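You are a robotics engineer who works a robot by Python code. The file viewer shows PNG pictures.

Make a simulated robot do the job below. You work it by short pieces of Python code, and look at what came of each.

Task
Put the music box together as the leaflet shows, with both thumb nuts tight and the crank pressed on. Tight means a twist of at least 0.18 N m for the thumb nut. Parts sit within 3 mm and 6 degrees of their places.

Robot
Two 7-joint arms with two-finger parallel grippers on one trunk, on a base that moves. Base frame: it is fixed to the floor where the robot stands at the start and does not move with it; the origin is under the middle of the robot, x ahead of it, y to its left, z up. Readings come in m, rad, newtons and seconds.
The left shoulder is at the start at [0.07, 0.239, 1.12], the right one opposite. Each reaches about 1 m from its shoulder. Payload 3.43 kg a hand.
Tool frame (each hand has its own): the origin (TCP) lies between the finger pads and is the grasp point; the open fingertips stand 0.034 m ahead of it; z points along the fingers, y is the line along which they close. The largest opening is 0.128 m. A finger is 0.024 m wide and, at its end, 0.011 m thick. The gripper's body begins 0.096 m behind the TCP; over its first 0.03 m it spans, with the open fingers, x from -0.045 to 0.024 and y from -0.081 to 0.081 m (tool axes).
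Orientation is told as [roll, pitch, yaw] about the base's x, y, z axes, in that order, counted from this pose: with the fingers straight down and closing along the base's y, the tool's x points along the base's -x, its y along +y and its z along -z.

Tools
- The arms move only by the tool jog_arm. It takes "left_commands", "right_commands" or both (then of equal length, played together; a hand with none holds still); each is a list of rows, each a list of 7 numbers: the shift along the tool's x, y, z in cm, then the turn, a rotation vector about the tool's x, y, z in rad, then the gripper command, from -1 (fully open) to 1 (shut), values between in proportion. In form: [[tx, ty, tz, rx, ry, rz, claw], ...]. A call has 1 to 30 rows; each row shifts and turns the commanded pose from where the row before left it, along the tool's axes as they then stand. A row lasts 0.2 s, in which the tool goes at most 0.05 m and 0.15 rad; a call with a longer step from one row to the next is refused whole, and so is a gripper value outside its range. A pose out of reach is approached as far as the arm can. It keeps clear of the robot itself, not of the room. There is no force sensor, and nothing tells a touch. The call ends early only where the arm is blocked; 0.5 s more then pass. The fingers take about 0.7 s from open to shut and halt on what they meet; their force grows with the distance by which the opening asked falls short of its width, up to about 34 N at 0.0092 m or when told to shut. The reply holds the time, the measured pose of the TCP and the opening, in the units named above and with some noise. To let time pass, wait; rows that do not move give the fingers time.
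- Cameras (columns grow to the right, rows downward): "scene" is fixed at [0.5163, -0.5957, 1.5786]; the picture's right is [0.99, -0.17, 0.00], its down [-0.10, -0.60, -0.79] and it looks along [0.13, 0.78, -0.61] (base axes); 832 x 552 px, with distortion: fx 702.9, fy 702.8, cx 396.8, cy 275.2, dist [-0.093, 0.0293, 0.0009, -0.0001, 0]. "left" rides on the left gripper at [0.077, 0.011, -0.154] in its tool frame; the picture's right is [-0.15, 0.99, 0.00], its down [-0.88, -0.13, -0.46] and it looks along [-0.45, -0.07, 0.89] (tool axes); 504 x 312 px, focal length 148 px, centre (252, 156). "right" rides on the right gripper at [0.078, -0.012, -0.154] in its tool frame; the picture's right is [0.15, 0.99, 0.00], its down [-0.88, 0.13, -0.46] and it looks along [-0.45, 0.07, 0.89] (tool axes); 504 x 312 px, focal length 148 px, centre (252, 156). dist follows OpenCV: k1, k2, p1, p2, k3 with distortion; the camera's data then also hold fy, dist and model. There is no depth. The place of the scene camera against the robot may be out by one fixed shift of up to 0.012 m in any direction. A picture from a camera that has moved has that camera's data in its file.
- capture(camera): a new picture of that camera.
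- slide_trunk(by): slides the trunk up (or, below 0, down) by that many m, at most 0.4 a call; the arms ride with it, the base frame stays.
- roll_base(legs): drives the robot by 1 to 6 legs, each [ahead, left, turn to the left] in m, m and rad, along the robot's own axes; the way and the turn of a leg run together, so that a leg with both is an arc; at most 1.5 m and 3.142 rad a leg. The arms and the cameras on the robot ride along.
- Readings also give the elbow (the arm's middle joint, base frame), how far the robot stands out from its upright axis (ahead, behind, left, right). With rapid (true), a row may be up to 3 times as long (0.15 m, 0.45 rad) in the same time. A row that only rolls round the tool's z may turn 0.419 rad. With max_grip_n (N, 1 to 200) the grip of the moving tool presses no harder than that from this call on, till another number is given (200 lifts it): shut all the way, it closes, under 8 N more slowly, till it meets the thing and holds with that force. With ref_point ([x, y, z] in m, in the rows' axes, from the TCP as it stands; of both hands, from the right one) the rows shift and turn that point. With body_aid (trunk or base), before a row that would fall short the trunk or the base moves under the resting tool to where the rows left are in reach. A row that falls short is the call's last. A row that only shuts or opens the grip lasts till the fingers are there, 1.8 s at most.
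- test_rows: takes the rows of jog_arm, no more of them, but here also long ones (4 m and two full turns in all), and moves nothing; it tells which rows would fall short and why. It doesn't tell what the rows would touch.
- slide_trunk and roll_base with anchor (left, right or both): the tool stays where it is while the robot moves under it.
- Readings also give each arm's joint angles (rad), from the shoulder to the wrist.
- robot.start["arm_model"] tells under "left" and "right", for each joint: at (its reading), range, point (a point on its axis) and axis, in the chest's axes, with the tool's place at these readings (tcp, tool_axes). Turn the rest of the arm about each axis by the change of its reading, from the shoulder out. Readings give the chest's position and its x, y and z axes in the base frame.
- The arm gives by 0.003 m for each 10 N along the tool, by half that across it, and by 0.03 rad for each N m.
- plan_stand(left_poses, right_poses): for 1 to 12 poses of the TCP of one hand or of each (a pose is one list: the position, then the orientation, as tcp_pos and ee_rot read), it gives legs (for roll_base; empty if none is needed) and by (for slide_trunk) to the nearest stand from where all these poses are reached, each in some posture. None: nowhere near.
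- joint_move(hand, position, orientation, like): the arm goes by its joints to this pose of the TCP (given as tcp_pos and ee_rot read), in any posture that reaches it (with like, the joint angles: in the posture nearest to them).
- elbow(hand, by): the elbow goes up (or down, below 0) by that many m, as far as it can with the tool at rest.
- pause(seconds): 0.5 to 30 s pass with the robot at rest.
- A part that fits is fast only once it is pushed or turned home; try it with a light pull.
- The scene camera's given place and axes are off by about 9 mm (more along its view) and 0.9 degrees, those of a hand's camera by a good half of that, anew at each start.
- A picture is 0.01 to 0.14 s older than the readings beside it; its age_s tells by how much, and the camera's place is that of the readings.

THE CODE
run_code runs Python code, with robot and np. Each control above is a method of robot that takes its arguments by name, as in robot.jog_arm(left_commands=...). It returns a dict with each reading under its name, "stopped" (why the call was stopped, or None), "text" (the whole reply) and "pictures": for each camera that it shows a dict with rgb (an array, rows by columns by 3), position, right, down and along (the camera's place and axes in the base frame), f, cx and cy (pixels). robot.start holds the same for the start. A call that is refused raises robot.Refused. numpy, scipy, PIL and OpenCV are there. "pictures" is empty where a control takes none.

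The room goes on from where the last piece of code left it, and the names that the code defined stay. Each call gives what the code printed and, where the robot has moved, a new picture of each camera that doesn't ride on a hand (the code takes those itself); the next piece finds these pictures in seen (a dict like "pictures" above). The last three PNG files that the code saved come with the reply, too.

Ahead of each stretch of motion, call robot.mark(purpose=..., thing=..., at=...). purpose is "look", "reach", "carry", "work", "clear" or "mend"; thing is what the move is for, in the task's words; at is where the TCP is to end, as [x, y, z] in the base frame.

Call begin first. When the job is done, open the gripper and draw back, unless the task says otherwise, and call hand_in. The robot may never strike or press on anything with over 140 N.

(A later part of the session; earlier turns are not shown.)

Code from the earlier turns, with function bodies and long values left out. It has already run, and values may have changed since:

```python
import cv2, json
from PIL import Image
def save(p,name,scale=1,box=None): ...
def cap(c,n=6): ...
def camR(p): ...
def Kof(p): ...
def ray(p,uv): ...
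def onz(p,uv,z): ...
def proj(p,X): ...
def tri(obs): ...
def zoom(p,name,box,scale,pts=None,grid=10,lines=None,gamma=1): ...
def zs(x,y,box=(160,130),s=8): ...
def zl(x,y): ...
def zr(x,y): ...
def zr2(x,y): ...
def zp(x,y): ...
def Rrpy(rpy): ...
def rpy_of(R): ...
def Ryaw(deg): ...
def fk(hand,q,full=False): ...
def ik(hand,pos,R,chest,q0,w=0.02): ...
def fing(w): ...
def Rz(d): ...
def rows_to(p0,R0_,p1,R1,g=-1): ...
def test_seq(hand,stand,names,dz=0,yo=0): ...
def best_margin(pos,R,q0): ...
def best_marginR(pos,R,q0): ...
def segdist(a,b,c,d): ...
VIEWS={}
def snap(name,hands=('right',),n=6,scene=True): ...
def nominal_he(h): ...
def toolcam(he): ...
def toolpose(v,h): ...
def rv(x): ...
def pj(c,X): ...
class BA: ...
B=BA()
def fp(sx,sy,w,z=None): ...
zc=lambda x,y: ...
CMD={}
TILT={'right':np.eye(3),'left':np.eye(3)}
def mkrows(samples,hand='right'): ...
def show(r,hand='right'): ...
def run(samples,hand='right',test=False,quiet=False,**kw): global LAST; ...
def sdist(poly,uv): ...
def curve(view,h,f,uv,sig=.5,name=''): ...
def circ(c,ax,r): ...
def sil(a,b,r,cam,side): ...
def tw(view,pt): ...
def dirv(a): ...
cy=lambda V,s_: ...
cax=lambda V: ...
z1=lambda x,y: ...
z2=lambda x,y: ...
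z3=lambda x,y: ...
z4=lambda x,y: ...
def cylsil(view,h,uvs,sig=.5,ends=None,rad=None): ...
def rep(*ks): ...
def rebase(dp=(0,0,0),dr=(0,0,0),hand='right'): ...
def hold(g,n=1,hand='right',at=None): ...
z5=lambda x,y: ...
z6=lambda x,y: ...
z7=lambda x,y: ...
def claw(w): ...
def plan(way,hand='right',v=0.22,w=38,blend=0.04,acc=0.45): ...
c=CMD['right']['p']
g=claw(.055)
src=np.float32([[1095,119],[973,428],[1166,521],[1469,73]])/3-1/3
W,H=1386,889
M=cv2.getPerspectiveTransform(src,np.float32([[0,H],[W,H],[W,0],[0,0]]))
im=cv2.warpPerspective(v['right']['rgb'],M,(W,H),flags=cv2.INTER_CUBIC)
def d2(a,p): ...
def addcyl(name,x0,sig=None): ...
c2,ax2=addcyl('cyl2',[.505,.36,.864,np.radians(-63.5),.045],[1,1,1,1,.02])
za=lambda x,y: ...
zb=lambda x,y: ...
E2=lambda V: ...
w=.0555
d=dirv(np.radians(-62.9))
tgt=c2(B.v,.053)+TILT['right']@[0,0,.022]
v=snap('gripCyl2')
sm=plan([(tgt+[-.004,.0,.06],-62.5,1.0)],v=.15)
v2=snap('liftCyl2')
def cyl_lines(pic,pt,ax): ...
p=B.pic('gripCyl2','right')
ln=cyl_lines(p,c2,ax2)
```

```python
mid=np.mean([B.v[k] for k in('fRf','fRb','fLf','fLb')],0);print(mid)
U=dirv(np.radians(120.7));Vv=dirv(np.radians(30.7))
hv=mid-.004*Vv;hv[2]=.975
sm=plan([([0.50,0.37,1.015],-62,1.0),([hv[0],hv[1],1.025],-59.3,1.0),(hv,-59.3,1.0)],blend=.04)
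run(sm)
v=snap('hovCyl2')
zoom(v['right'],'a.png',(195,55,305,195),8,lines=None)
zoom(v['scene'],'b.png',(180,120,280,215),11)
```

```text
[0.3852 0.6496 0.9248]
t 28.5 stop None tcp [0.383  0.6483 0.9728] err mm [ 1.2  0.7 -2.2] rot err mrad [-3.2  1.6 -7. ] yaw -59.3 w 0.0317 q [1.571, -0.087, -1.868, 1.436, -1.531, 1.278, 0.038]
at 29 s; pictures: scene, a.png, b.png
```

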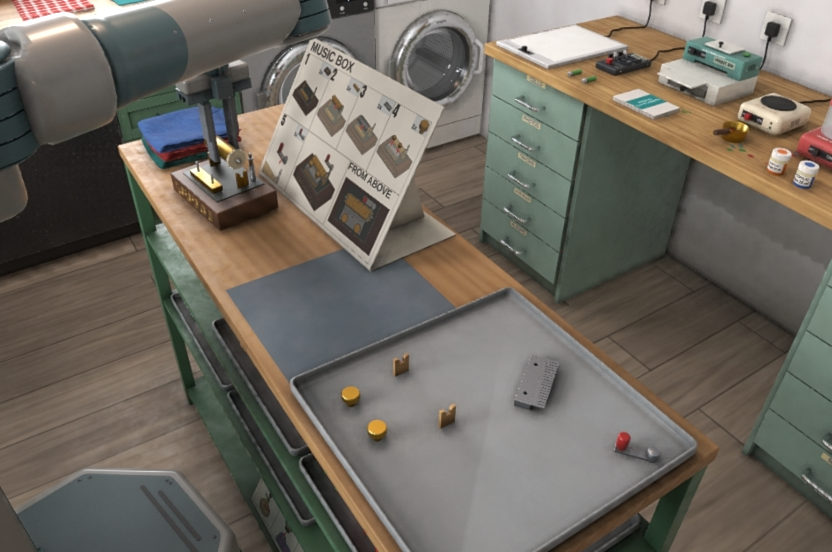

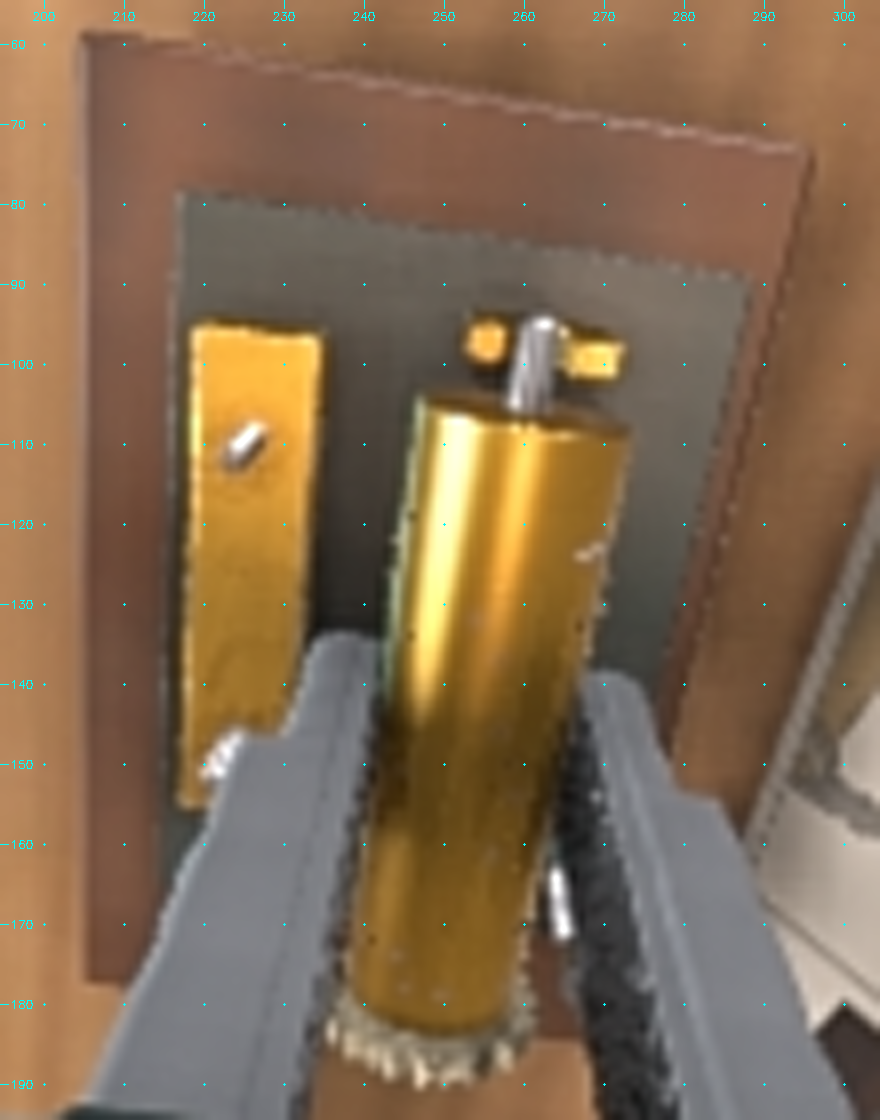

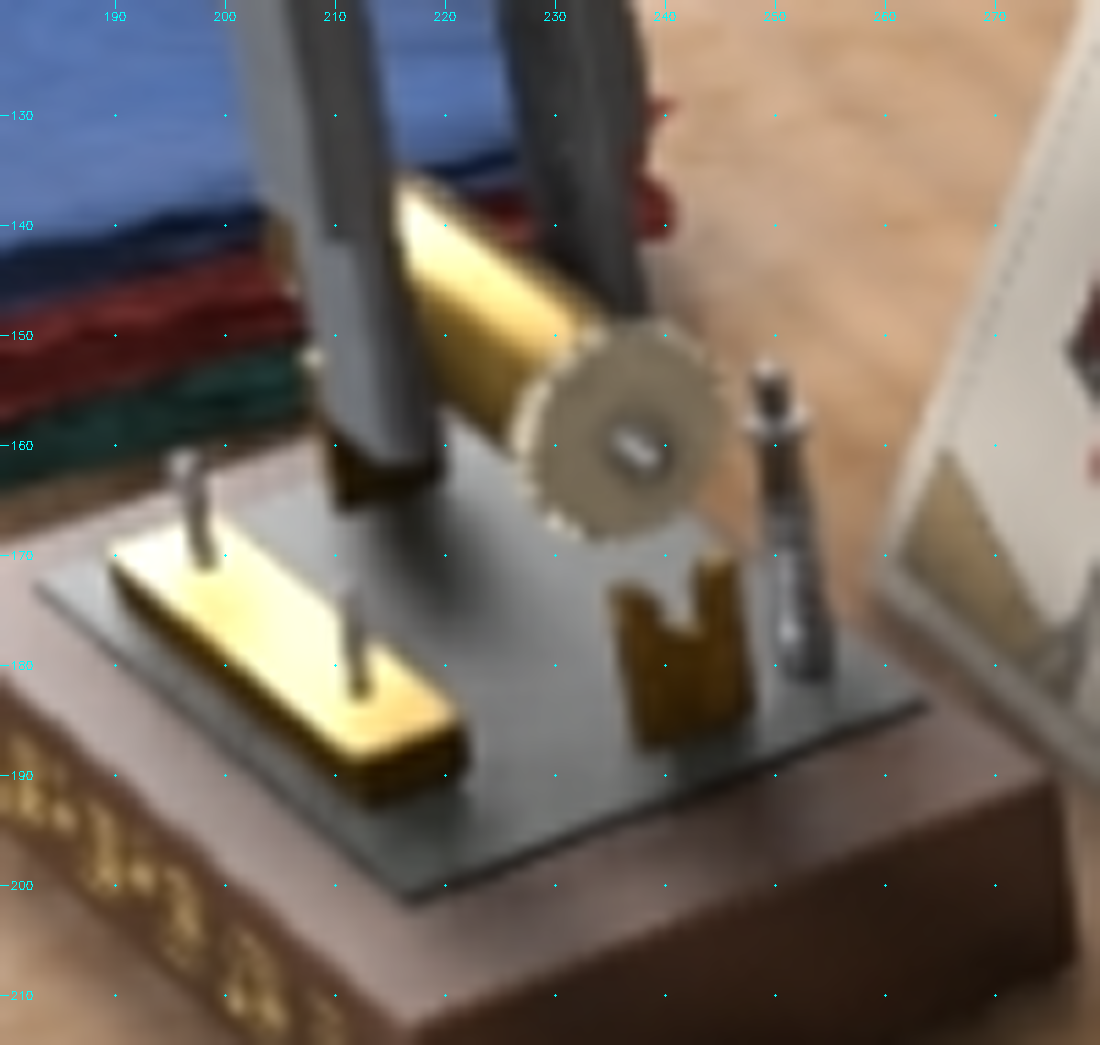

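```python
from scipy.ndimage import map_coordinates, gaussian_filter
B.var('box',[.3837,.6522,.8925,np.radians(120.7)])
B.var('wood',[.0897,-.108,.044,-.083,-.003,-.043],[.003]*4+[.002,.005])
B.var('plate',[.068,-.076,.037,-.066],[.002]*4)
B.var('block',[.048,-.036,-.058,.011],[.002,.003,.003,.003])
B.var('stud',[.030,-.047,.033],[.0003,.0005,.003])
B.var('fork',[.0537,-.0597,.0083,.032,.021],[.0004,.0004,.0005,.003,.003])
B.var('shaftp',[-.053,.026,.059],[.0005,.0007,.003])
def bx(V,u,v,z,name='box'):
    b=V[name];c,s=np.cos(b[3]),np.sin(b[3]);return np.array([b[0]+u*c+v*s,b[1]+u*s-v*c,b[2]+z])
def bxp(nm,name='box'):
    def f(V):
        w,p,k,s,fo,sh=V['wood'],V['plate'],V['block'],V['stud'],V['fork'],V['shaftp']
        T=dict(box_FR=(w[1],w[3],w[4]),box_FL=(w[0],w[3],w[4]),box_BR=(w[1],w[2],w[4]),box_BL=(w[0],w[2],w[4]),box_FRb=(w[1],w[3],w[5]),box_BRb=(w[1],w[2],w[5]),box_FLb=(w[0],w[3],w[5]),
          pl_FR=(p[1],p[3],0),pl_FL=(p[0],p[3],0),pl_BR=(p[1],p[2],0),pl_BL=(p[0],p[2],0),
          k_FR=(-k[0],k[2],k[3]),k_FL=(k[0],k[2],k[3]),k_BR=(-k[0],k[1],k[3]),k_BL=(k[0],k[1],k[3]),k_FRb=(-k[0],k[2],0),k_BRb=(-k[0],k[1],0),k_FLb=(k[0],k[2],0),
          studL=(s[0],s[1],s[2]),studR=(-s[0],s[1],s[2]),studLb=(s[0],s[1],k[3]),studRb=(-s[0],s[1],k[3]),
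          fLf=(fo[0],-fo[2],fo[3]),fLb=(fo[0],fo[2],fo[3]),fRf=(fo[1],-fo[2],fo[3]),fRb=(fo[1],fo[2],fo[3]),fLs=(fo[0],0,fo[4]),fRs=(fo[1],0,fo[4]),shaft=tuple(sh),shaftb=(sh[0],sh[1],0))
        return bx(V,*T[nm],name=name)
    f.__name__=nm;return f
# move the point observations onto the model
for i,t in enumerate(B.terms):
    if t[0]=='o' and isinstance(t[3],str) and t[3] in('box_FR','box_FL','box_BR','box_BL','box_FRb','box_BRb','pl_FR','pl_FL','studL','studR','fLf','fLb','fRf','fRb','shaft'):
        B.terms[i]=(t[0],t[1],t[2],bxp(t[3]),t[4],t[5])
for k in('box_FR','box_FL','box_BR','box_BL','box_FRb','box_BRb','pl_FR','pl_FL','studL','studR','fLf','fLb','fRf','fRb','shaft'):B.v.pop(k)
zc_=lambda x,y:zs(x,y,(165,140),10)
for k,uv in dict(fLs=zc_(493,157),fRs=zc_(769,370),k_FR=zc_(470,490),k_BR=zc_(574,455),k_FL=zc_(247,302),studLb=zc_(335,310),studRb=zc_(478,428),pl_BR=zc_(995,435),shaftb=zc_(887,408),k_FRb=zc_(478,535)).items():B.obs('start','scene',bxp(k),uv,.6)
for k,uv in dict(fLs=z5(614,206),k_FL=z5(280,184),k_BL=z5(405,198),k_FR=z5(262,657),k_BR=z5(369,668),pl_BL=z5(815,146),studLb=z5(340,286),studRb=z5(317,584)).items():B.obs('hovCyl','right',bxp(k),uv,.5)
za=lambda x,y:zs(x,y,(195,55),8);zb=lambda x,y:zs(x,y,(180,120),11)
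for k,uv in dict(k_FL=za(191,324),k_BL=za(324,335),k_FR=za(177,806),pl_FL=za(176,190),pl_BL=za(751,277),box_FL=za(80,32),box_BL=za(814,150),box_FR=za(84,982),studL=za(233,459),studLb=za(255,433),fLf=za(486,341),fLb=za(597,360)).items():B.obs('hovCyl2','right',bxp(k),uv,.45)
# cylinder in the hand (tool frame)
ch,axh=addcyl('cylH',[.0525,0,.022,np.pi,0],[.005,.001,.003,.02,.03])
EH=lambda V:(ch(V,-.01),ch(V,.11))
cylsil('tool','right',[[za(412,440),za(385,640),za(352,940)],[za(626,460),za(590,640),za(522,940)]],ends=EH)
curve('tool','right',lambda V,c:circ(ch(V,0),axh(V),V['cyld'][0]),[za(460,412),za(520,421),za(580,430)],.4,'end')
curve('tool','right',lambda V,c:circ(ch(V,V['cyld'][1]),axh(V),V['cyld'][0]),[za(370,1017),za(435,1040),za(490,1030)],.5,'barrel/gear')
curve('tool','right',lambda V,c:circ(ch(V,V['cyld'][1]+V['cyld'][2]),axh(V),V['cyld'][3]),[za(345,1062),za(422,1090),za(470,1085),za(520,1062)],.7,'gear')
B.obs('tool','right',lambda V:ch(V,V['cyld'][4]),za(542,318),.6)
def wc(view,V,s_): p,R=B.tool(view,'right',V);return p+R@ch(V,s_),R@axh(V)
curve('hovCyl2','scene',lambda V,c:circ(*wc('hovCyl2',V,V['cyld'][1]+V['cyld'][2]),V['cyld'][3]),[zb(728,400),zb(715,460),zb(665,522),zb(605,542),zb(555,524),zb(700,345)],.5,'gear')
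curve('hovCyl2','scene',lambda V,c:circ(*wc('hovCyl2',V,V['cyld'][1]),V['cyld'][3]),[zb(510,450),zb(535,378),zb(590,328)],.6,'gear')
B.obs('hovCyl2','scene',lambda V:wc('hovCyl2',V,V['cyld'][5])[0],zb(660,463),.8)
zc2=lambda x,y:zs(x,y,(265,200),9)
curve('liftCyl2','scene',lambda V,c:circ(*wc('liftCyl2',V,V['cyld'][1]+V['cyld'][2]),V['cyld'][3]),[zc2(628,595),zc2(602,660),zc2(545,715),zc2(490,728),zc2(600,537)],.6,'gear')
curve('liftCyl2','scene',lambda V,c:circ(*wc('liftCyl2',V,V['cyld'][1]),V['cyld'][3]),[zc2(412,660),zc2(435,590),zc2(490,532)],.6,'gear')
B.solve()
rep('scene','he_right','box','wood','plate','block','stud','fork','shaftp','cyld','cylH','n_hovCyl2_right')
def tobox(X,name='box'):
    b=B.v[name];d=np.array(X)-b[:3];c,s=np.cos(b[3]),np.sin(b[3]);return np.array([d[0]*c+d[1]*s,d[0]*s-d[1]*c,d[2]])
print(np.degrees(B.v['box'][3]),[tobox(wc('hovCyl2',B.v,s_)[0])*1000 for s_ in(0,.1064)],B.tool('hovCyl2')[0]-CMD['right']['p'])
def box_lines(pic,name='box'):
    P_=lambda *n:np.array([bxp(k,name)(B.v) for k in n])
    L=[P_('box_FR','box_FL','box_BL','box_BR','box_FR'),P_('pl_FR','pl_FL','pl_BL','pl_BR','pl_FR'),P_('k_FR','k_FL','k_BL','k_BR','k_FR'),P_('studL','studLb'),P_('studR','studRb'),P_('shaft','shaftb'),P_('box_FLb','box_FRb','box_BRb')]
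    fo=B.v['fork']
    for u in fo[:2]:
        for sg in(-1,1):L.append(np.array([bx(B.v,u+a*.0026,sg*(fo[2]+b*.004),fo[3],name) for a,b in[(1,1),(1,-1),(-1,-1),(-1,1),(1,1)]]))
    return [proj(pic,l) for l in L]
pw=lambda V,s_:wc('hovCyl2',V,s_)[0];aw=lambda V:wc('hovCyl2',V,0)[1]
p=B.pic('hovCyl2','right');zoom(p,'a.png',(195,55,305,195),8,lines=box_lines(p)+cyl_lines(p,pw,aw),grid=0)
p=B.pic('hovCyl2','scene');zoom(p,'b.png',(165,120,285,235),9,lines=box_lines(p)+cyl_lines(p,pw,aw),grid=0)
```

```text
Traceback (most recent call last):
  File "code26", line 47, in <module>
    B.solve()
    ~~~~~~~^^
  File "code14", line 68, in solve
    r=s.res(un(x));J=np.array([(s.res(un(x+1e-6*e))-r)/1e-6 for e in np.eye(len(x))]).T
  File "code14", line 61, in res
    for n,(x,sg) in s.pr.items(): out.append((V[n]-x)/sg)
                                              ~^^^
KeyError: 'n_liftCyl2_right'
at 29 s; pictures: none, as the robot has not moved
```

```python
B.solve()
rep('scene','he_right','box','wood','plate','block','stud','fork','shaftp','cyld','cylH','n_hovCyl2_right')
def tobox(X,name='box'):
    b=B.v[name];d=np.array(X)-b[:3];c,s=np.cos(b[3]),np.sin(b[3]);return np.array([d[0]*c+d[1]*s,d[0]*s-d[1]*c,d[2]])
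print(np.degrees(B.v['box'][3]),[tobox(wc('hovCyl2',B.v,s_)[0])*1000 for s_ in(0,.1064)],B.tool('hovCyl2')[0]-CMD['right']['p'])
def box_lines(pic,name='box'):
    P_=lambda *n:np.array([bxp(k,name)(B.v) for k in n])
    L=[P_('box_FR','box_FL','box_BL','box_BR','box_FR'),P_('pl_FR','pl_FL','pl_BL','pl_BR','pl_FR'),P_('k_FR','k_FL','k_BL','k_BR','k_FR'),P_('studL','studLb'),P_('studR','studRb'),P_('shaft','shaftb'),P_('box_FLb','box_FRb','box_BRb')]
    fo=B.v['fork']
    for u in fo[:2]:
        for sg in(-1,1):L.append(np.array([bx(B.v,u+a*.0026,sg*(fo[2]+b*.004),fo[3],name) for a,b in[(1,1),(1,-1),(-1,-1),(-1,1),(1,1)]]))
    return [proj(pic,l) for l in L]
pw=lambda V,s_:wc('hovCyl2',V,s_)[0];aw=lambda V:wc('hovCyl2',V,0)[1]
p=B.pic('hovCyl2','right');zoom(p,'a.png',(195,55,305,195),8,lines=box_lines(p)+cyl_lines(p,pw,aw),grid=0)
p=B.pic('hovCyl2','scene');zoom(p,'b.png',(165,120,285,235),9,lines=box_lines(p)+cyl_lines(p,pw,aw),grid=0)
```

```text
rms 0.51 n 576 173 it 3
scene [ 0.0107 -0.0053  0.0008  0.004   0.009   0.0075] [3.1 2.3 4.1 3.1 2.6 2.5]
he_right [ 0.0005 -0.0002  0.0023  0.0057  0.0085  0.0057] [0.5 0.4 0.9 1.8 1.4 1.5]
box [0.3834 0.6529 0.8928 2.1088] [0.5 0.5 1.1 2.3]
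wood [ 0.0883 -0.1086  0.0439 -0.0828 -0.0042 -0.0411] [0.4 0.6 0.5 0.4 0.7 1.1]
plate [ 0.0672 -0.0763  0.0371 -0.0651] [0.4 0.7 0.5 0.4]
block [ 0.0479 -0.0365 -0.0591  0.0117] [0.3 0.5 0.4 0.7]
stud [ 0.0301 -0.0474  0.0328] [0.2 0.3 0.8]
fork [ 0.0535 -0.0598  0.0088  0.0317  0.0208] [0.3 0.4 0.2 0.7 1. ]
shaftp [-0.0533  0.0262  0.0575] [0.5 0.6 1.1]
cyld [ 0.0149  0.1008  0.0059  0.0198 -0.0111  0.1168] [0.2 0.5 0.5 0.3 0.5 1. ]
cylH [ 0.0539 -0.0002  0.0197  3.1406  0.0192] [ 0.6  0.4  1.6  4.8 15.1]
n_hovCyl2_right [ 0.0004 -0.0004 -0.0001 -0.0001 -0.0002  0.0001] [0.4 0.4 0.5 1.2 1.2 1.1]
120.82513190800691 [array([49.0738, -2.7136, 60.2771]), array([-57.309 ,  -3.5032,  58.539 ])] [ 0.0015 -0.0002 -0.0021]
at 29 s; pictures: a.png, b.png
```

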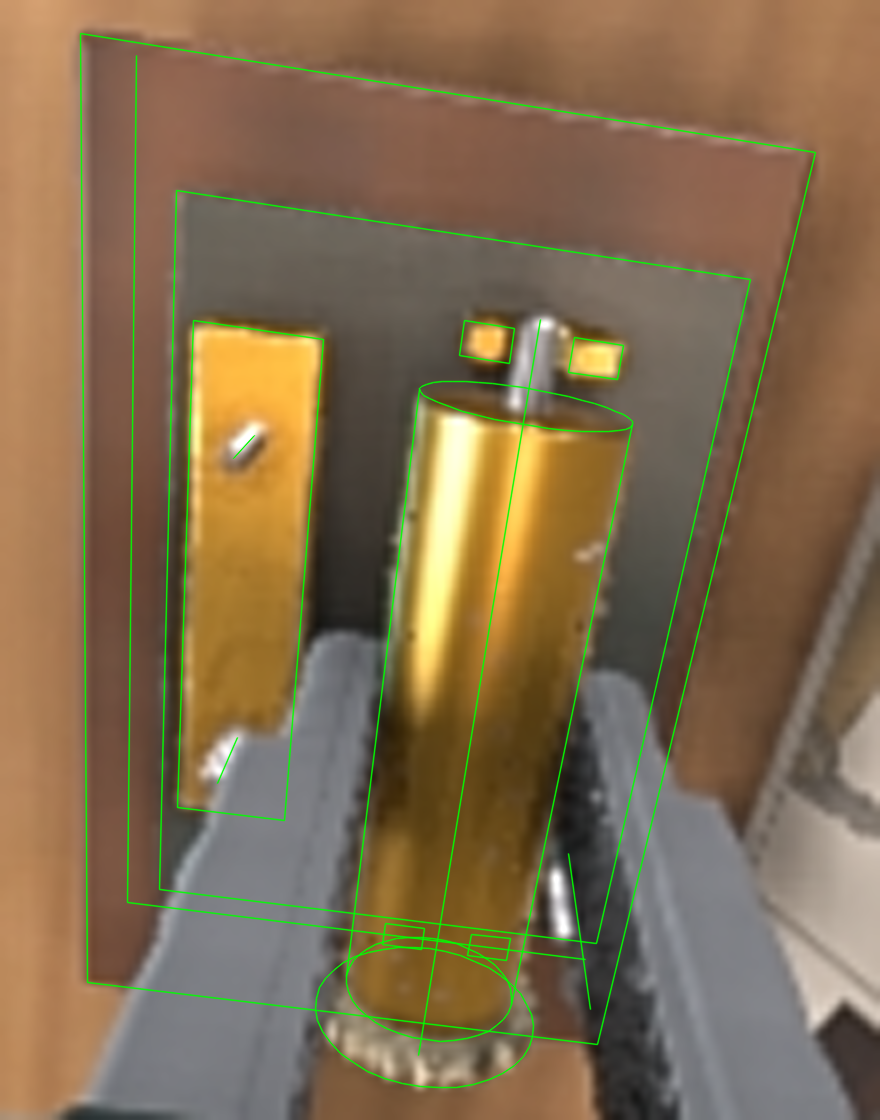

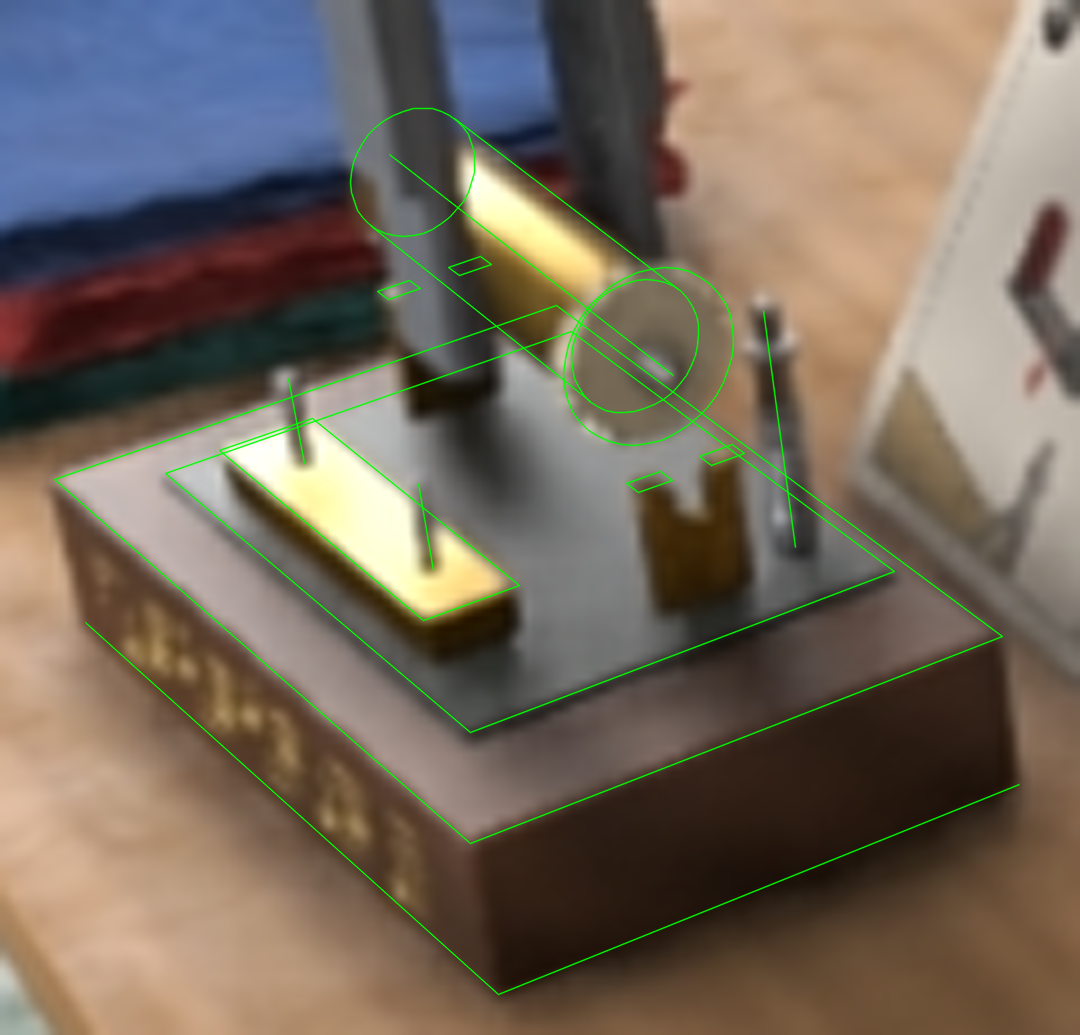

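```python
def frame(name='box'):
    a=B.v[name][3];return dirv(a),dirv(a-np.pi/2)
U,Vv=frame();Z=np.array([0,0,1.])
def nudge(du,dv,dz,dyaw=0,v=.05,g=None,**kw):
    c=CMD['right'];return run(plan([(c['p']+(du*U+dv*Vv+dz*Z)/1000,c['yaw']+dyaw,c['g'] if g is None else g)],v=v),**kw)
nudge(1.0,2.8,-6.5,0.45)
v=snap('hovCyl3',n=8)
def edgepts(pic,a,b,n=12,rng=2.0,thr=8,mask=None,t0=.06,t1=.94):
    im=pic['rgb'].astype(float);A,Bb=proj(pic,[a,b]);d=(Bb-A)/np.linalg.norm(Bb-A);nr=np.array([-d[1],d[0]]);out=[]
    s=np.arange(-rng-.5,rng+.51,.1)
    for t in np.linspace(t0,t1,n):
        q=proj(pic,a+(b-a)*t)[0]
        if not(4<q[0]<im.shape[1]-5 and 4<q[1]<im.shape[0]-5):continue
        if mask is not None and mask[int(round(q[1])),int(round(q[0]))]:continue
        P_=q+s[:,None,None]*nr+np.linspace(-1.5,1.5,7)[None,:,None]*d
        pr=np.stack([map_coordinates(im[...,k],[P_[...,1],P_[...,0]],order=3,prefilter=False).mean(1) for k in range(3)],1)
        gm=np.linalg.norm(pr[10:]-pr[:-10],axis=1);sc=s[5:-5];i=np.argmax(gm)
        if gm[i]<thr or i<2 or i>len(gm)-3:continue
        wv=np.clip(gm-gm[i]*.8,0,None)*(np.abs(sc-sc[i])<1);out.append(q+nr*(wv@sc)/wv.sum())
    return np.array(out)
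def polymask(polys,dil=3):
    m=np.zeros((312,504),np.uint8)
    for p_ in polys:cv2.fillPoly(m,[np.round(p_).astype(np.int32)],1)
    return cv2.dilate(m,np.ones((2*dil+1,2*dil+1),np.uint8))>0
BODY=np.array([[0,312],[0,215],[97,218],[133,187],[375,216],[410,252],[504,260],[504,312]])
def fingermask(w):
    tc=B.pic('tool','right');out=[BODY]
    for sy in(-1,1):
        for z0,z1,t in[(.034,.0,.012),(.008,-.085,.019)]:
            P_=np.array([[sx*.0135,sy*(w/2+o),z] for sx in(-1,1) for o in(0,t) for z in(z0,z1)]);out.append(cv2.convexHull(proj(tc,P_).astype(np.float32))[:,0])
    return out
BOXE=[('box_FR','box_FL'),('box_FL','box_BL'),('box_BL','box_BR'),('box_BR','box_FR'),('pl_FR','pl_FL'),('pl_FL','pl_BL'),('pl_BL','pl_BR'),('pl_BR','pl_FR'),('k_FR','k_FL'),('k_FL','k_BL'),('k_BL','k_BR'),('k_BR','k_FR')]
def addedges(view,h,edges,mask=None,name='box',sig=.6,**kw):
    pic=B.pic(view,h);allp=[]
    for a,b in edges:
        fa,fb=bxp(a,name),bxp(b,name);A,Bb=fa(B.v),fb(B.v);n=int(np.clip(np.linalg.norm(np.diff(proj(pic,[A,Bb]),axis=0))/7,3,10))
        e=edgepts(pic,A,Bb,n=n,mask=mask,t0=.5/n,t1=1-.5/n,**kw)
        if len(e):B.line(view,h,fa,fb,e,sig);allp+=list(e)
    return allp
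tc=B.pic('tool','right')
cm=cv2.convexHull(np.concatenate(cyl_lines(tc,ch,axh)).astype(np.float32))[:,0]
mk=polymask(fingermask(.034)+[cm])
addedges('hovCyl2','right',BOXE,mk);addedges('hovCyl','right',BOXE,polymask(fingermask(0)))
ep=addedges('hovCyl3','right',BOXE,mk)
B.solve();rep('box','he_right','cylH')
print([tobox(wc('hovCyl3',B.v,s_)[0])*1000 for s_ in(0,.1067)],B.tool('hovCyl3')[0]-CMD['right']['p'])
pw=lambda V,s_:wc('hovCyl3',V,s_)[0];aw=lambda V:wc('hovCyl3',V,0)[1]
p=B.pic('hovCyl3','right');zoom(p,'a.png',(195,55,305,195),8,lines=box_lines(p)+cyl_lines(p,pw,aw),grid=0,pts=ep)
p=B.pic('hovCyl3','scene');zoom(p,'b.png',(180,120,280,215),11,lines=box_lines(p)[-4:]+cyl_lines(p,pw,aw)[-2:],grid=0)
```

```text
t 29.3 stop None tcp [0.3872 0.6487 0.9685] err mm [ 3.6 -1.1  0. ] rot err mrad [-5.8 -0.  -2.9] yaw -58.8 w 0.0317 q [1.562, -0.091, -1.871, 1.419, -1.532, 1.274, 0.017]
rms 0.56 n 757 179 it 7
   l hovCyl2 right  [[209.4038  58.5113]
 [218.8822  59.7464]
 [227.8681  63.6268]
 [237.4603  63.3713]
 [246.6971  64.9217]
 [255.9278  66.1257]
 [264.7297  69.5965]
 [274.0834  69.2834]
 [283.0961  70.7022]
 [291.7922  73.706 ]] [ 0.9  1.4 -2.6  0.4  0.3  0.8 -2.5  0.5  0.6 -2. ]
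   l hovCyl right  [[211.305   57.7278]
 [220.294   59.3168]
 [228.9094  62.7114]
 [238.0336  62.7899]
 [246.8789  64.1309]
 [255.6425  65.5924]
 [264.3183  67.2134]
 [272.9324  68.8461]
 [281.5289  70.2382]
 [290.0732  71.5932]] [ 0.9  0.8 -2.3  0.2  0.5  0.6  0.4  0.2  0.3  0.5]
box [0.3836 0.6526 0.8926 2.108 ] [0.4 0.5 1.1 2. ]
he_right [ 0.0003 -0.0002  0.0022  0.0047  0.0085  0.0057] [0.5 0.4 0.9 1.7 1.3 1.4]
cylH [ 0.0538 -0.0002  0.0197  3.1408  0.0194] [ 0.5  0.4  1.6  4.8 15.1]
[array([48.8898, -0.0295, 55.5909]), array([-57.7985,   0.227 ,  54.0296])] [ 0.0027 -0.0012 -0.0004]
at 29 s; pictures: scene, a.png, b.png
```

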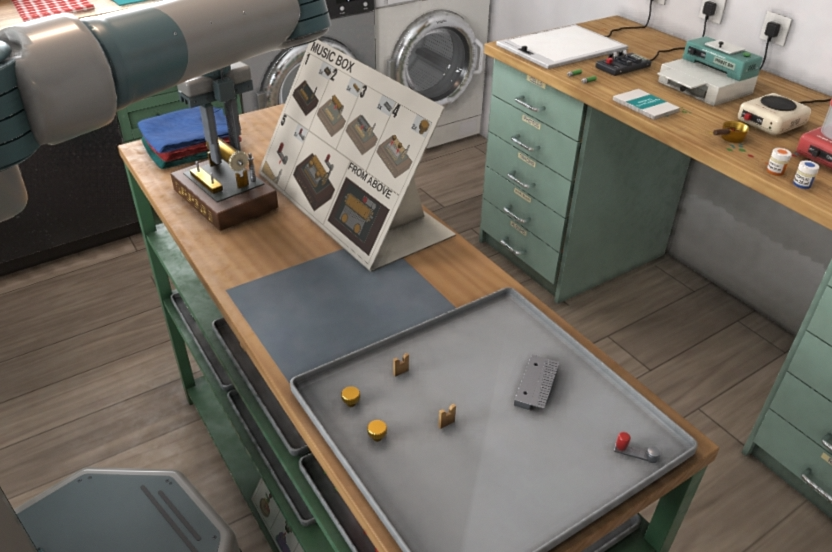

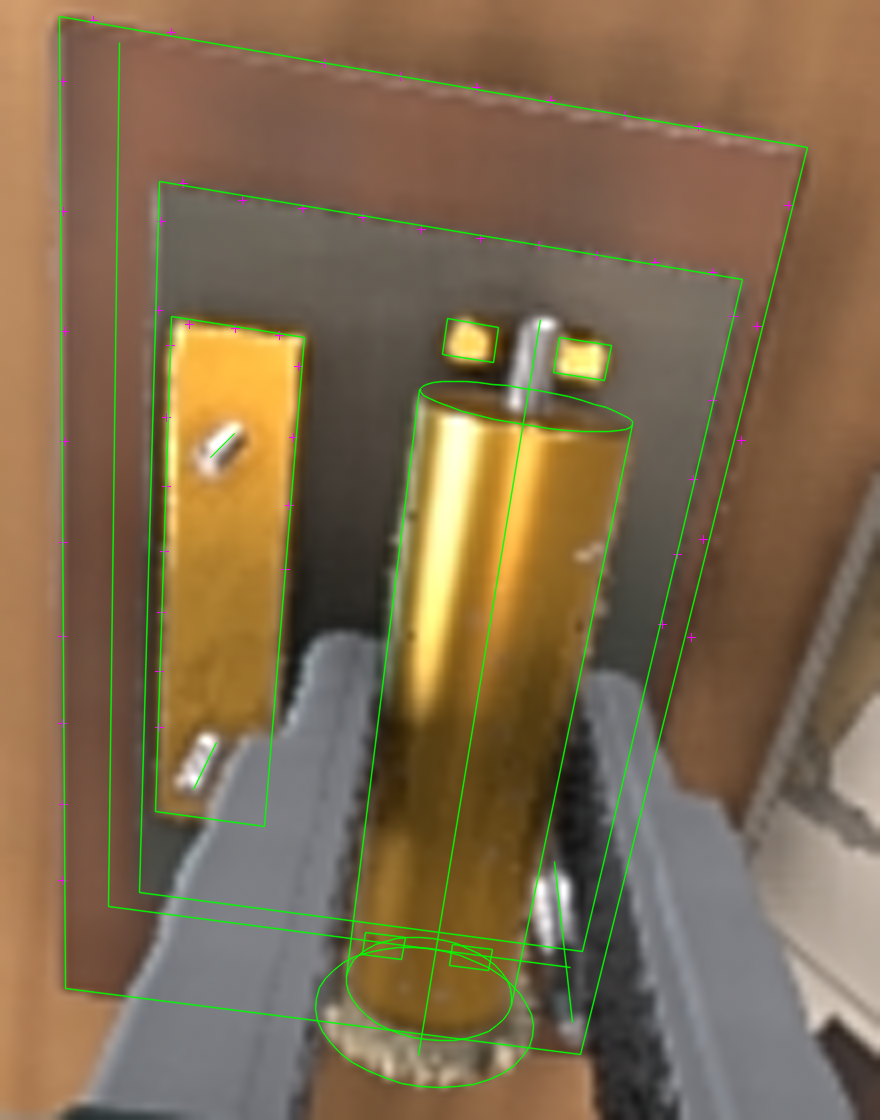

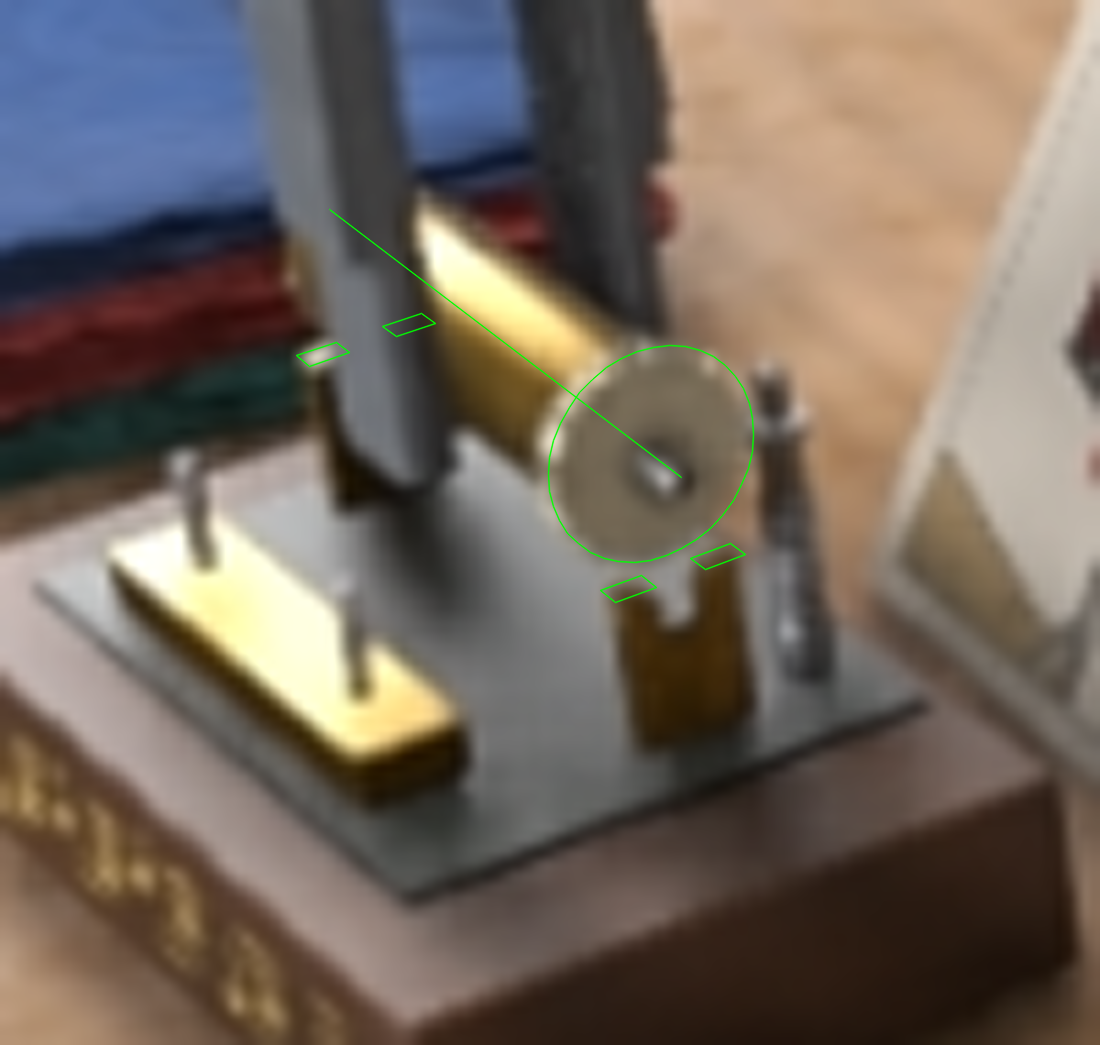

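```python
c=CMD['right']
run(plan([(c['p']+(1.4*U-1*Z)/1000,c['yaw'],1.0),(c['p']+(1.4*U-15*Z)/1000,c['yaw'],1.0)],v=.02,blend=.001))
def checkcyl(n):
    v=snap(n,n=8);ep=addedges(n,'right',BOXE,mk);B.solve(show=3.5)
    print([tobox(wc(n,B.v,s_)[0])*1000 for s_ in(0,.1067)],B.tool(n)[0]-CMD['right']['p'])
    pw=lambda V,s_:wc(n,V,s_)[0];aw=lambda V:wc(n,V,0)[1]
    p=B.pic(n,'right');zoom(p,'a.png',(195,55,305,195),8,lines=box_lines(p)[:5]+cyl_lines(p,pw,aw)[:5],grid=0)
    p=B.pic(n,'scene');zoom(p,'b.png',(180,120,280,215),11,lines=box_lines(p)[:1]+cyl_lines(p,pw,aw)[-2:-1],grid=0)
checkcyl('inCyl1')
```

```text
t 30.8 stop None tcp [0.3838 0.6513 0.9528] err mm [ 0.9  0.3 -0.7] rot err mrad [-4.1  1.  -2.9] yaw -58.8 w 0.0317 q [1.538, -0.101, -1.885, 1.398, -1.548, 1.26, 0.012]
rms 0.59 n 817 185 it 2
[array([51.7817,  0.0578, 40.751 ]), array([-54.9057,   0.3064,  39.1255])] [ 0.002   0.0001 -0.0006]
at 31 s; pictures: scene, a.png, b.png
```

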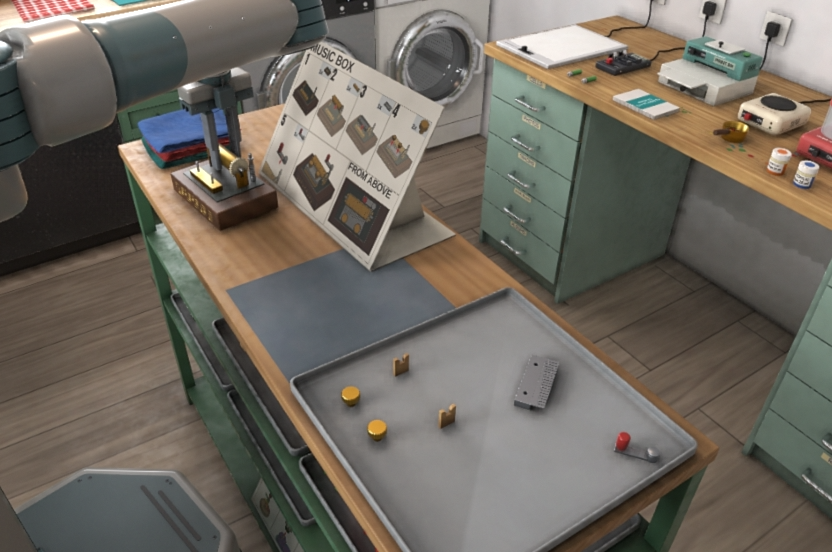

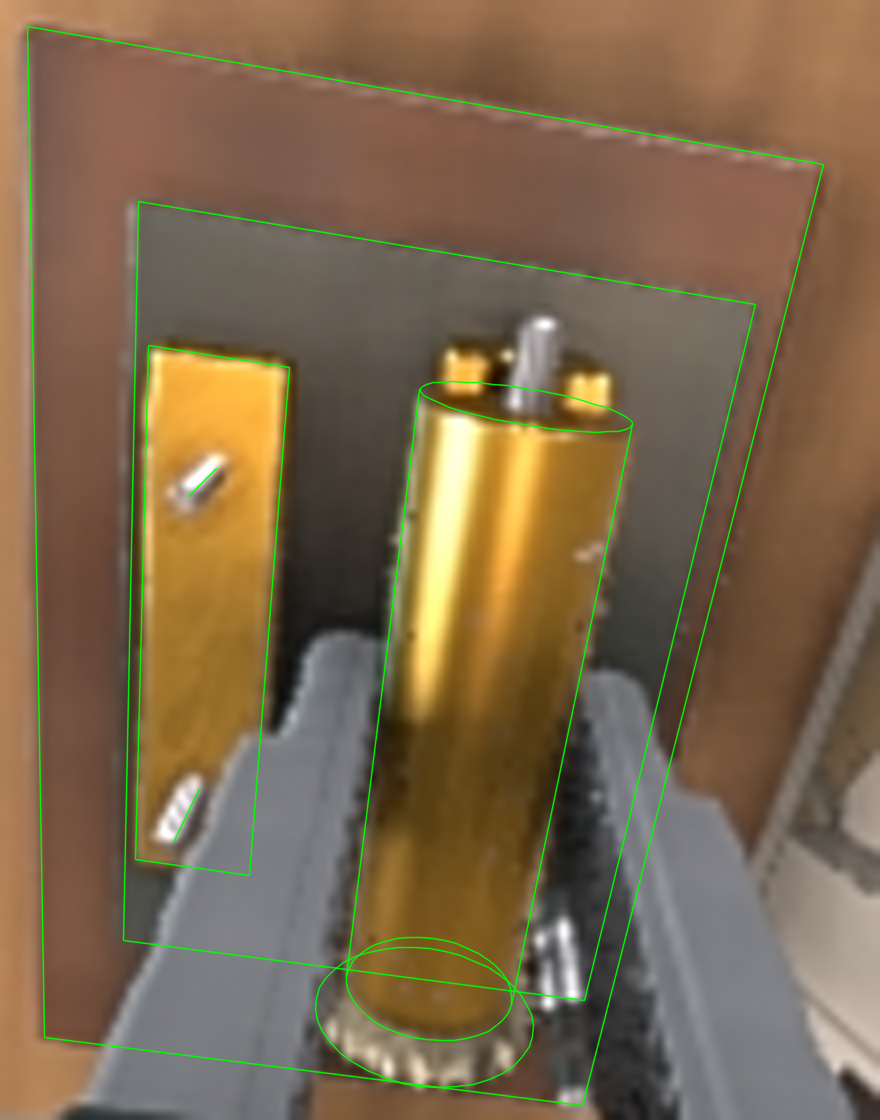

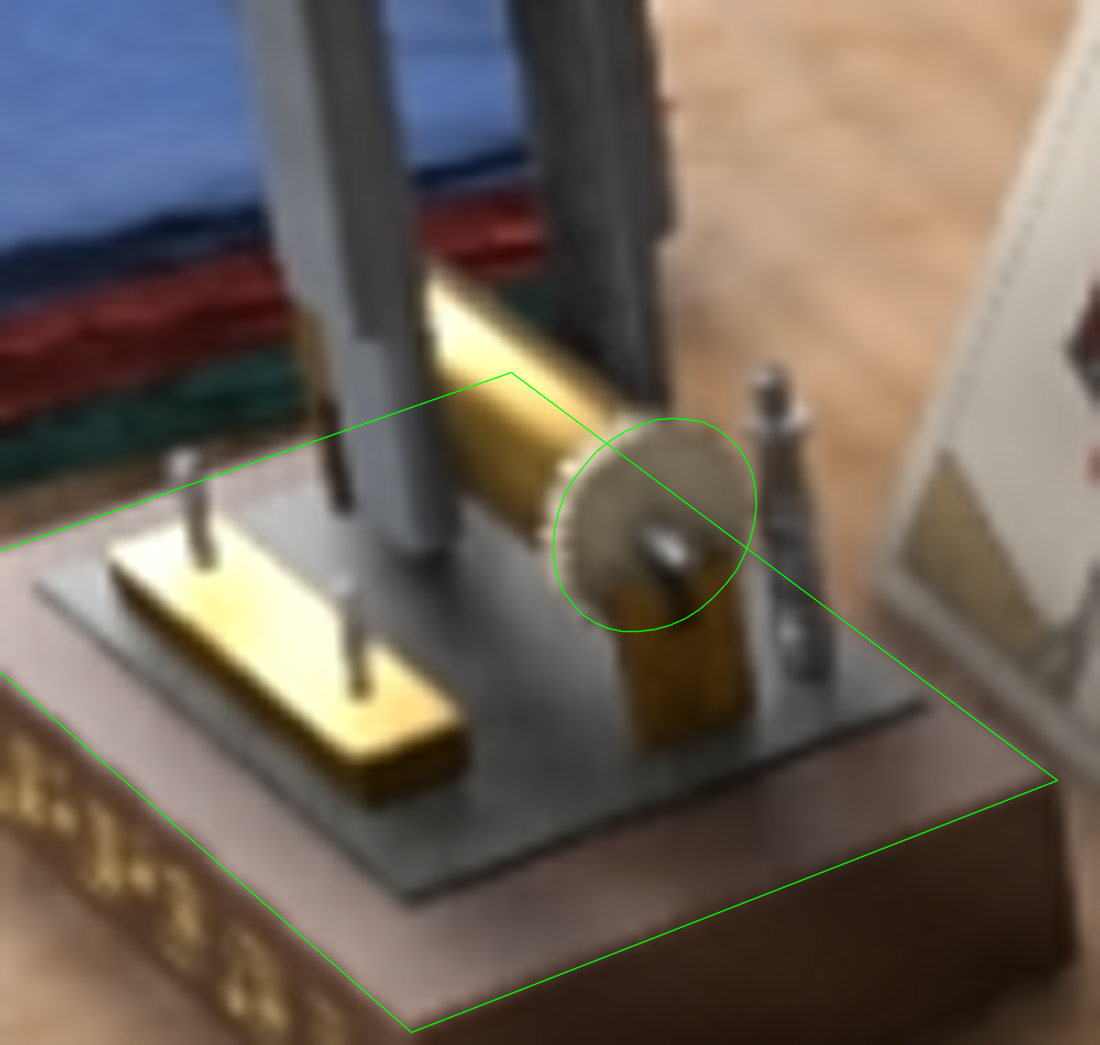

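```python
nudge(-0.7,-0.1,-18.5,v=.02)
checkcyl('inCyl2')
```

```text
t 32.0 stop None tcp [0.384  0.6507 0.9393] err mm [0.8 0.3 4.3] rot err mrad [ 0.9  0.5 -6.9] yaw -58.8 w 0.0317 q [1.517, -0.105, -1.897, 1.386, -1.569, 1.243, 0.01]
rms 0.63 n 887 191 it 2
[array([51.9034, -0.166 , 27.299 ]), array([-54.7742,  -0.0607,  25.1154])] [0.0014 0.0006 0.0041]
at 32 s; pictures: scene, a.png, b.png
```

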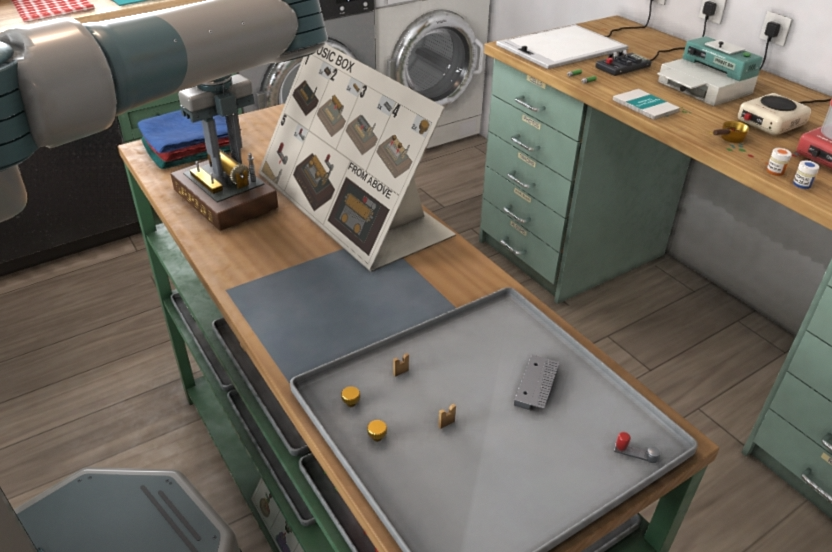

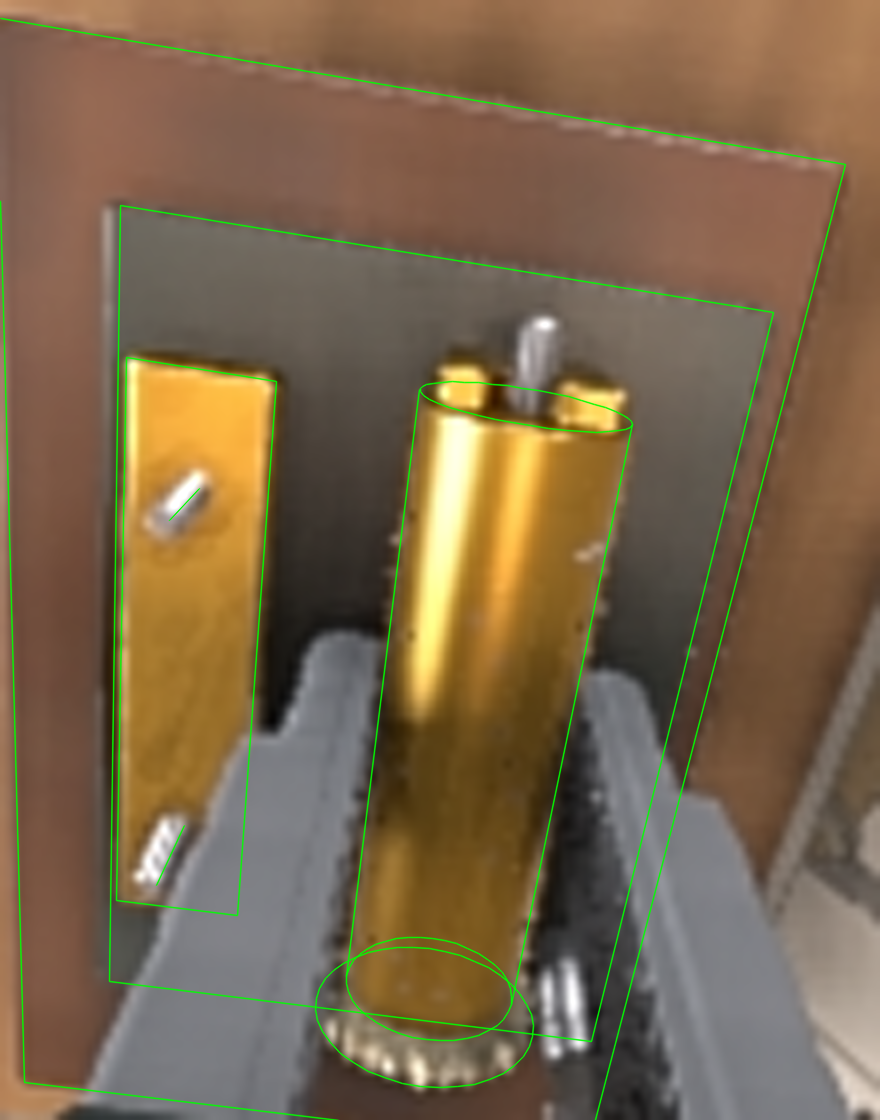

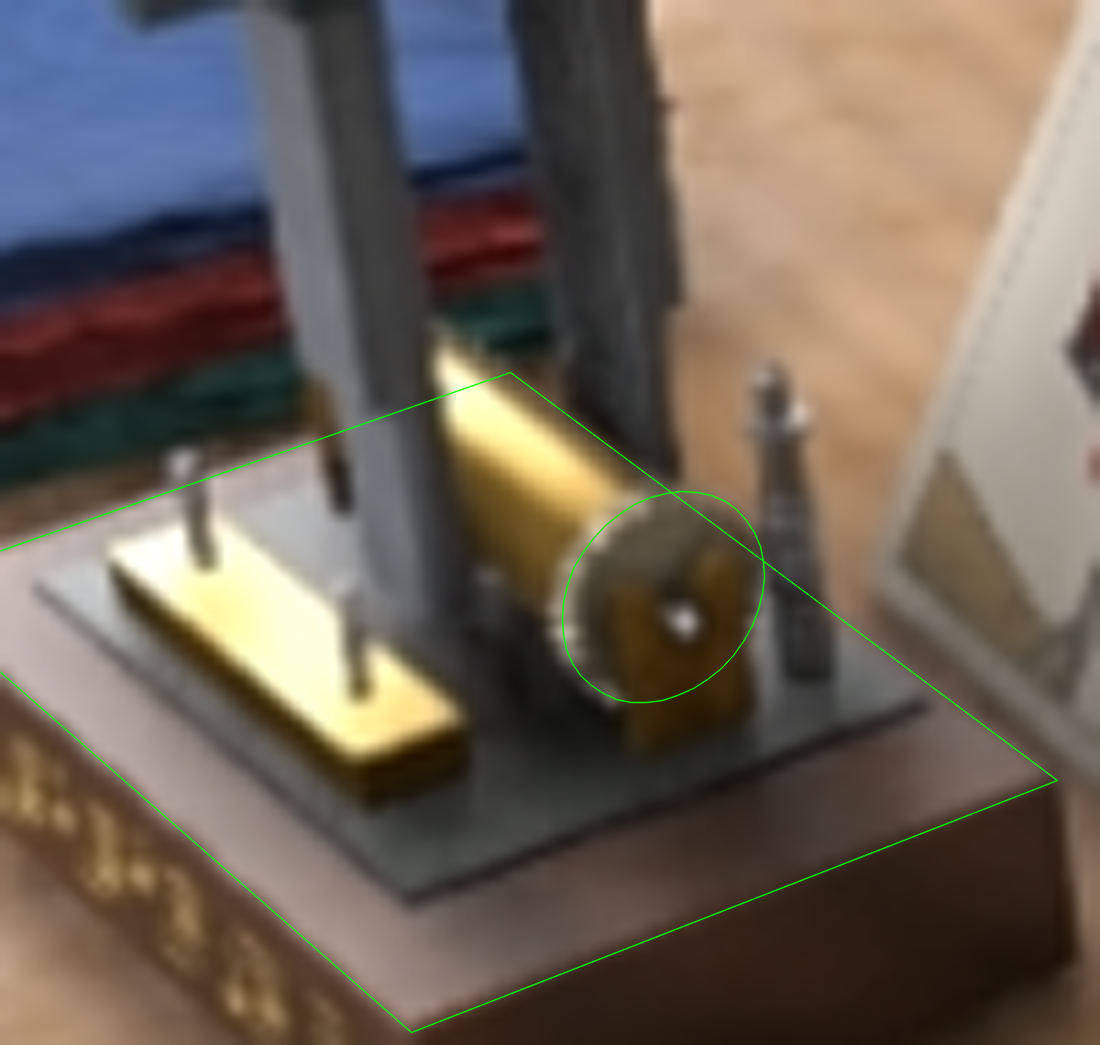

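```python
c=CMD['right'];p0=c['p'].copy();y0=c['yaw'];g1=claw(.044)
robot.mark(purpose='clear',thing='music box cylinder',at=[float(p0[0]),float(p0[1]),1.0])
sm=[np.r_[p0+[0,0,.003],y0,1.0],np.r_[p0+[0,0,.003],y0,g1]]
run(sm)
run(plan([([p0[0],p0[1],0.995],y0,g1)],v=.15))
v=snap('cylDone',n=6)
rep('holeL','holeR');hm=(B.v['holeL']+B.v['holeR'])/2;d=B.v['holeL']-B.v['holeR'];print(hm,np.degrees(np.arctan2(d[1],d[0])),np.linalg.norm(d))
seatp=lambda V,s_:bx(V,.0503-s_,0,.0245);seata=lambda V:-dirv(V['box'][3])
p=B.pic('cylDone','right');zoom(p,'a.png',(195,55,305,195),8,lines=box_lines(p)[:3]+cyl_lines(p,seatp,seata),grid=0)
p=B.pic('cylDone','scene');zoom(p,'b.png',(180,120,280,215),11,lines=cyl_lines(p,seatp,seata),grid=0)
```

```text
t 32.9 stop None tcp [0.3843 0.6485 0.9376] err mm [ 1.1 -1.9 -0.4] rot err mrad [-1.9  1.2 -6.9] yaw -58.8 w 0.0438 q [1.515, -0.101, -1.899, 1.393, -1.571, 1.241, 0.016]
t 34.1 stop None tcp [0.385  0.6507 0.9943] err mm [ 1.8  0.3 -0.7] rot err mrad [-0.9 -0.5 -6.9] yaw -58.8 w 0.0438 q [1.595, -0.084, -1.841, 1.438, -1.511, 1.302, 0.023]
holeL [0.8335 0.0757 0.866 ] [1.4 0.9 1.6]
holeR [0.8022 0.0248 0.8663] [1.5 1.5 1.8]
[0.8179 0.0502 0.8662] 58.39937360044779 0.05978481162906398
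at 34 s; pictures: scene, a.png, b.png
```

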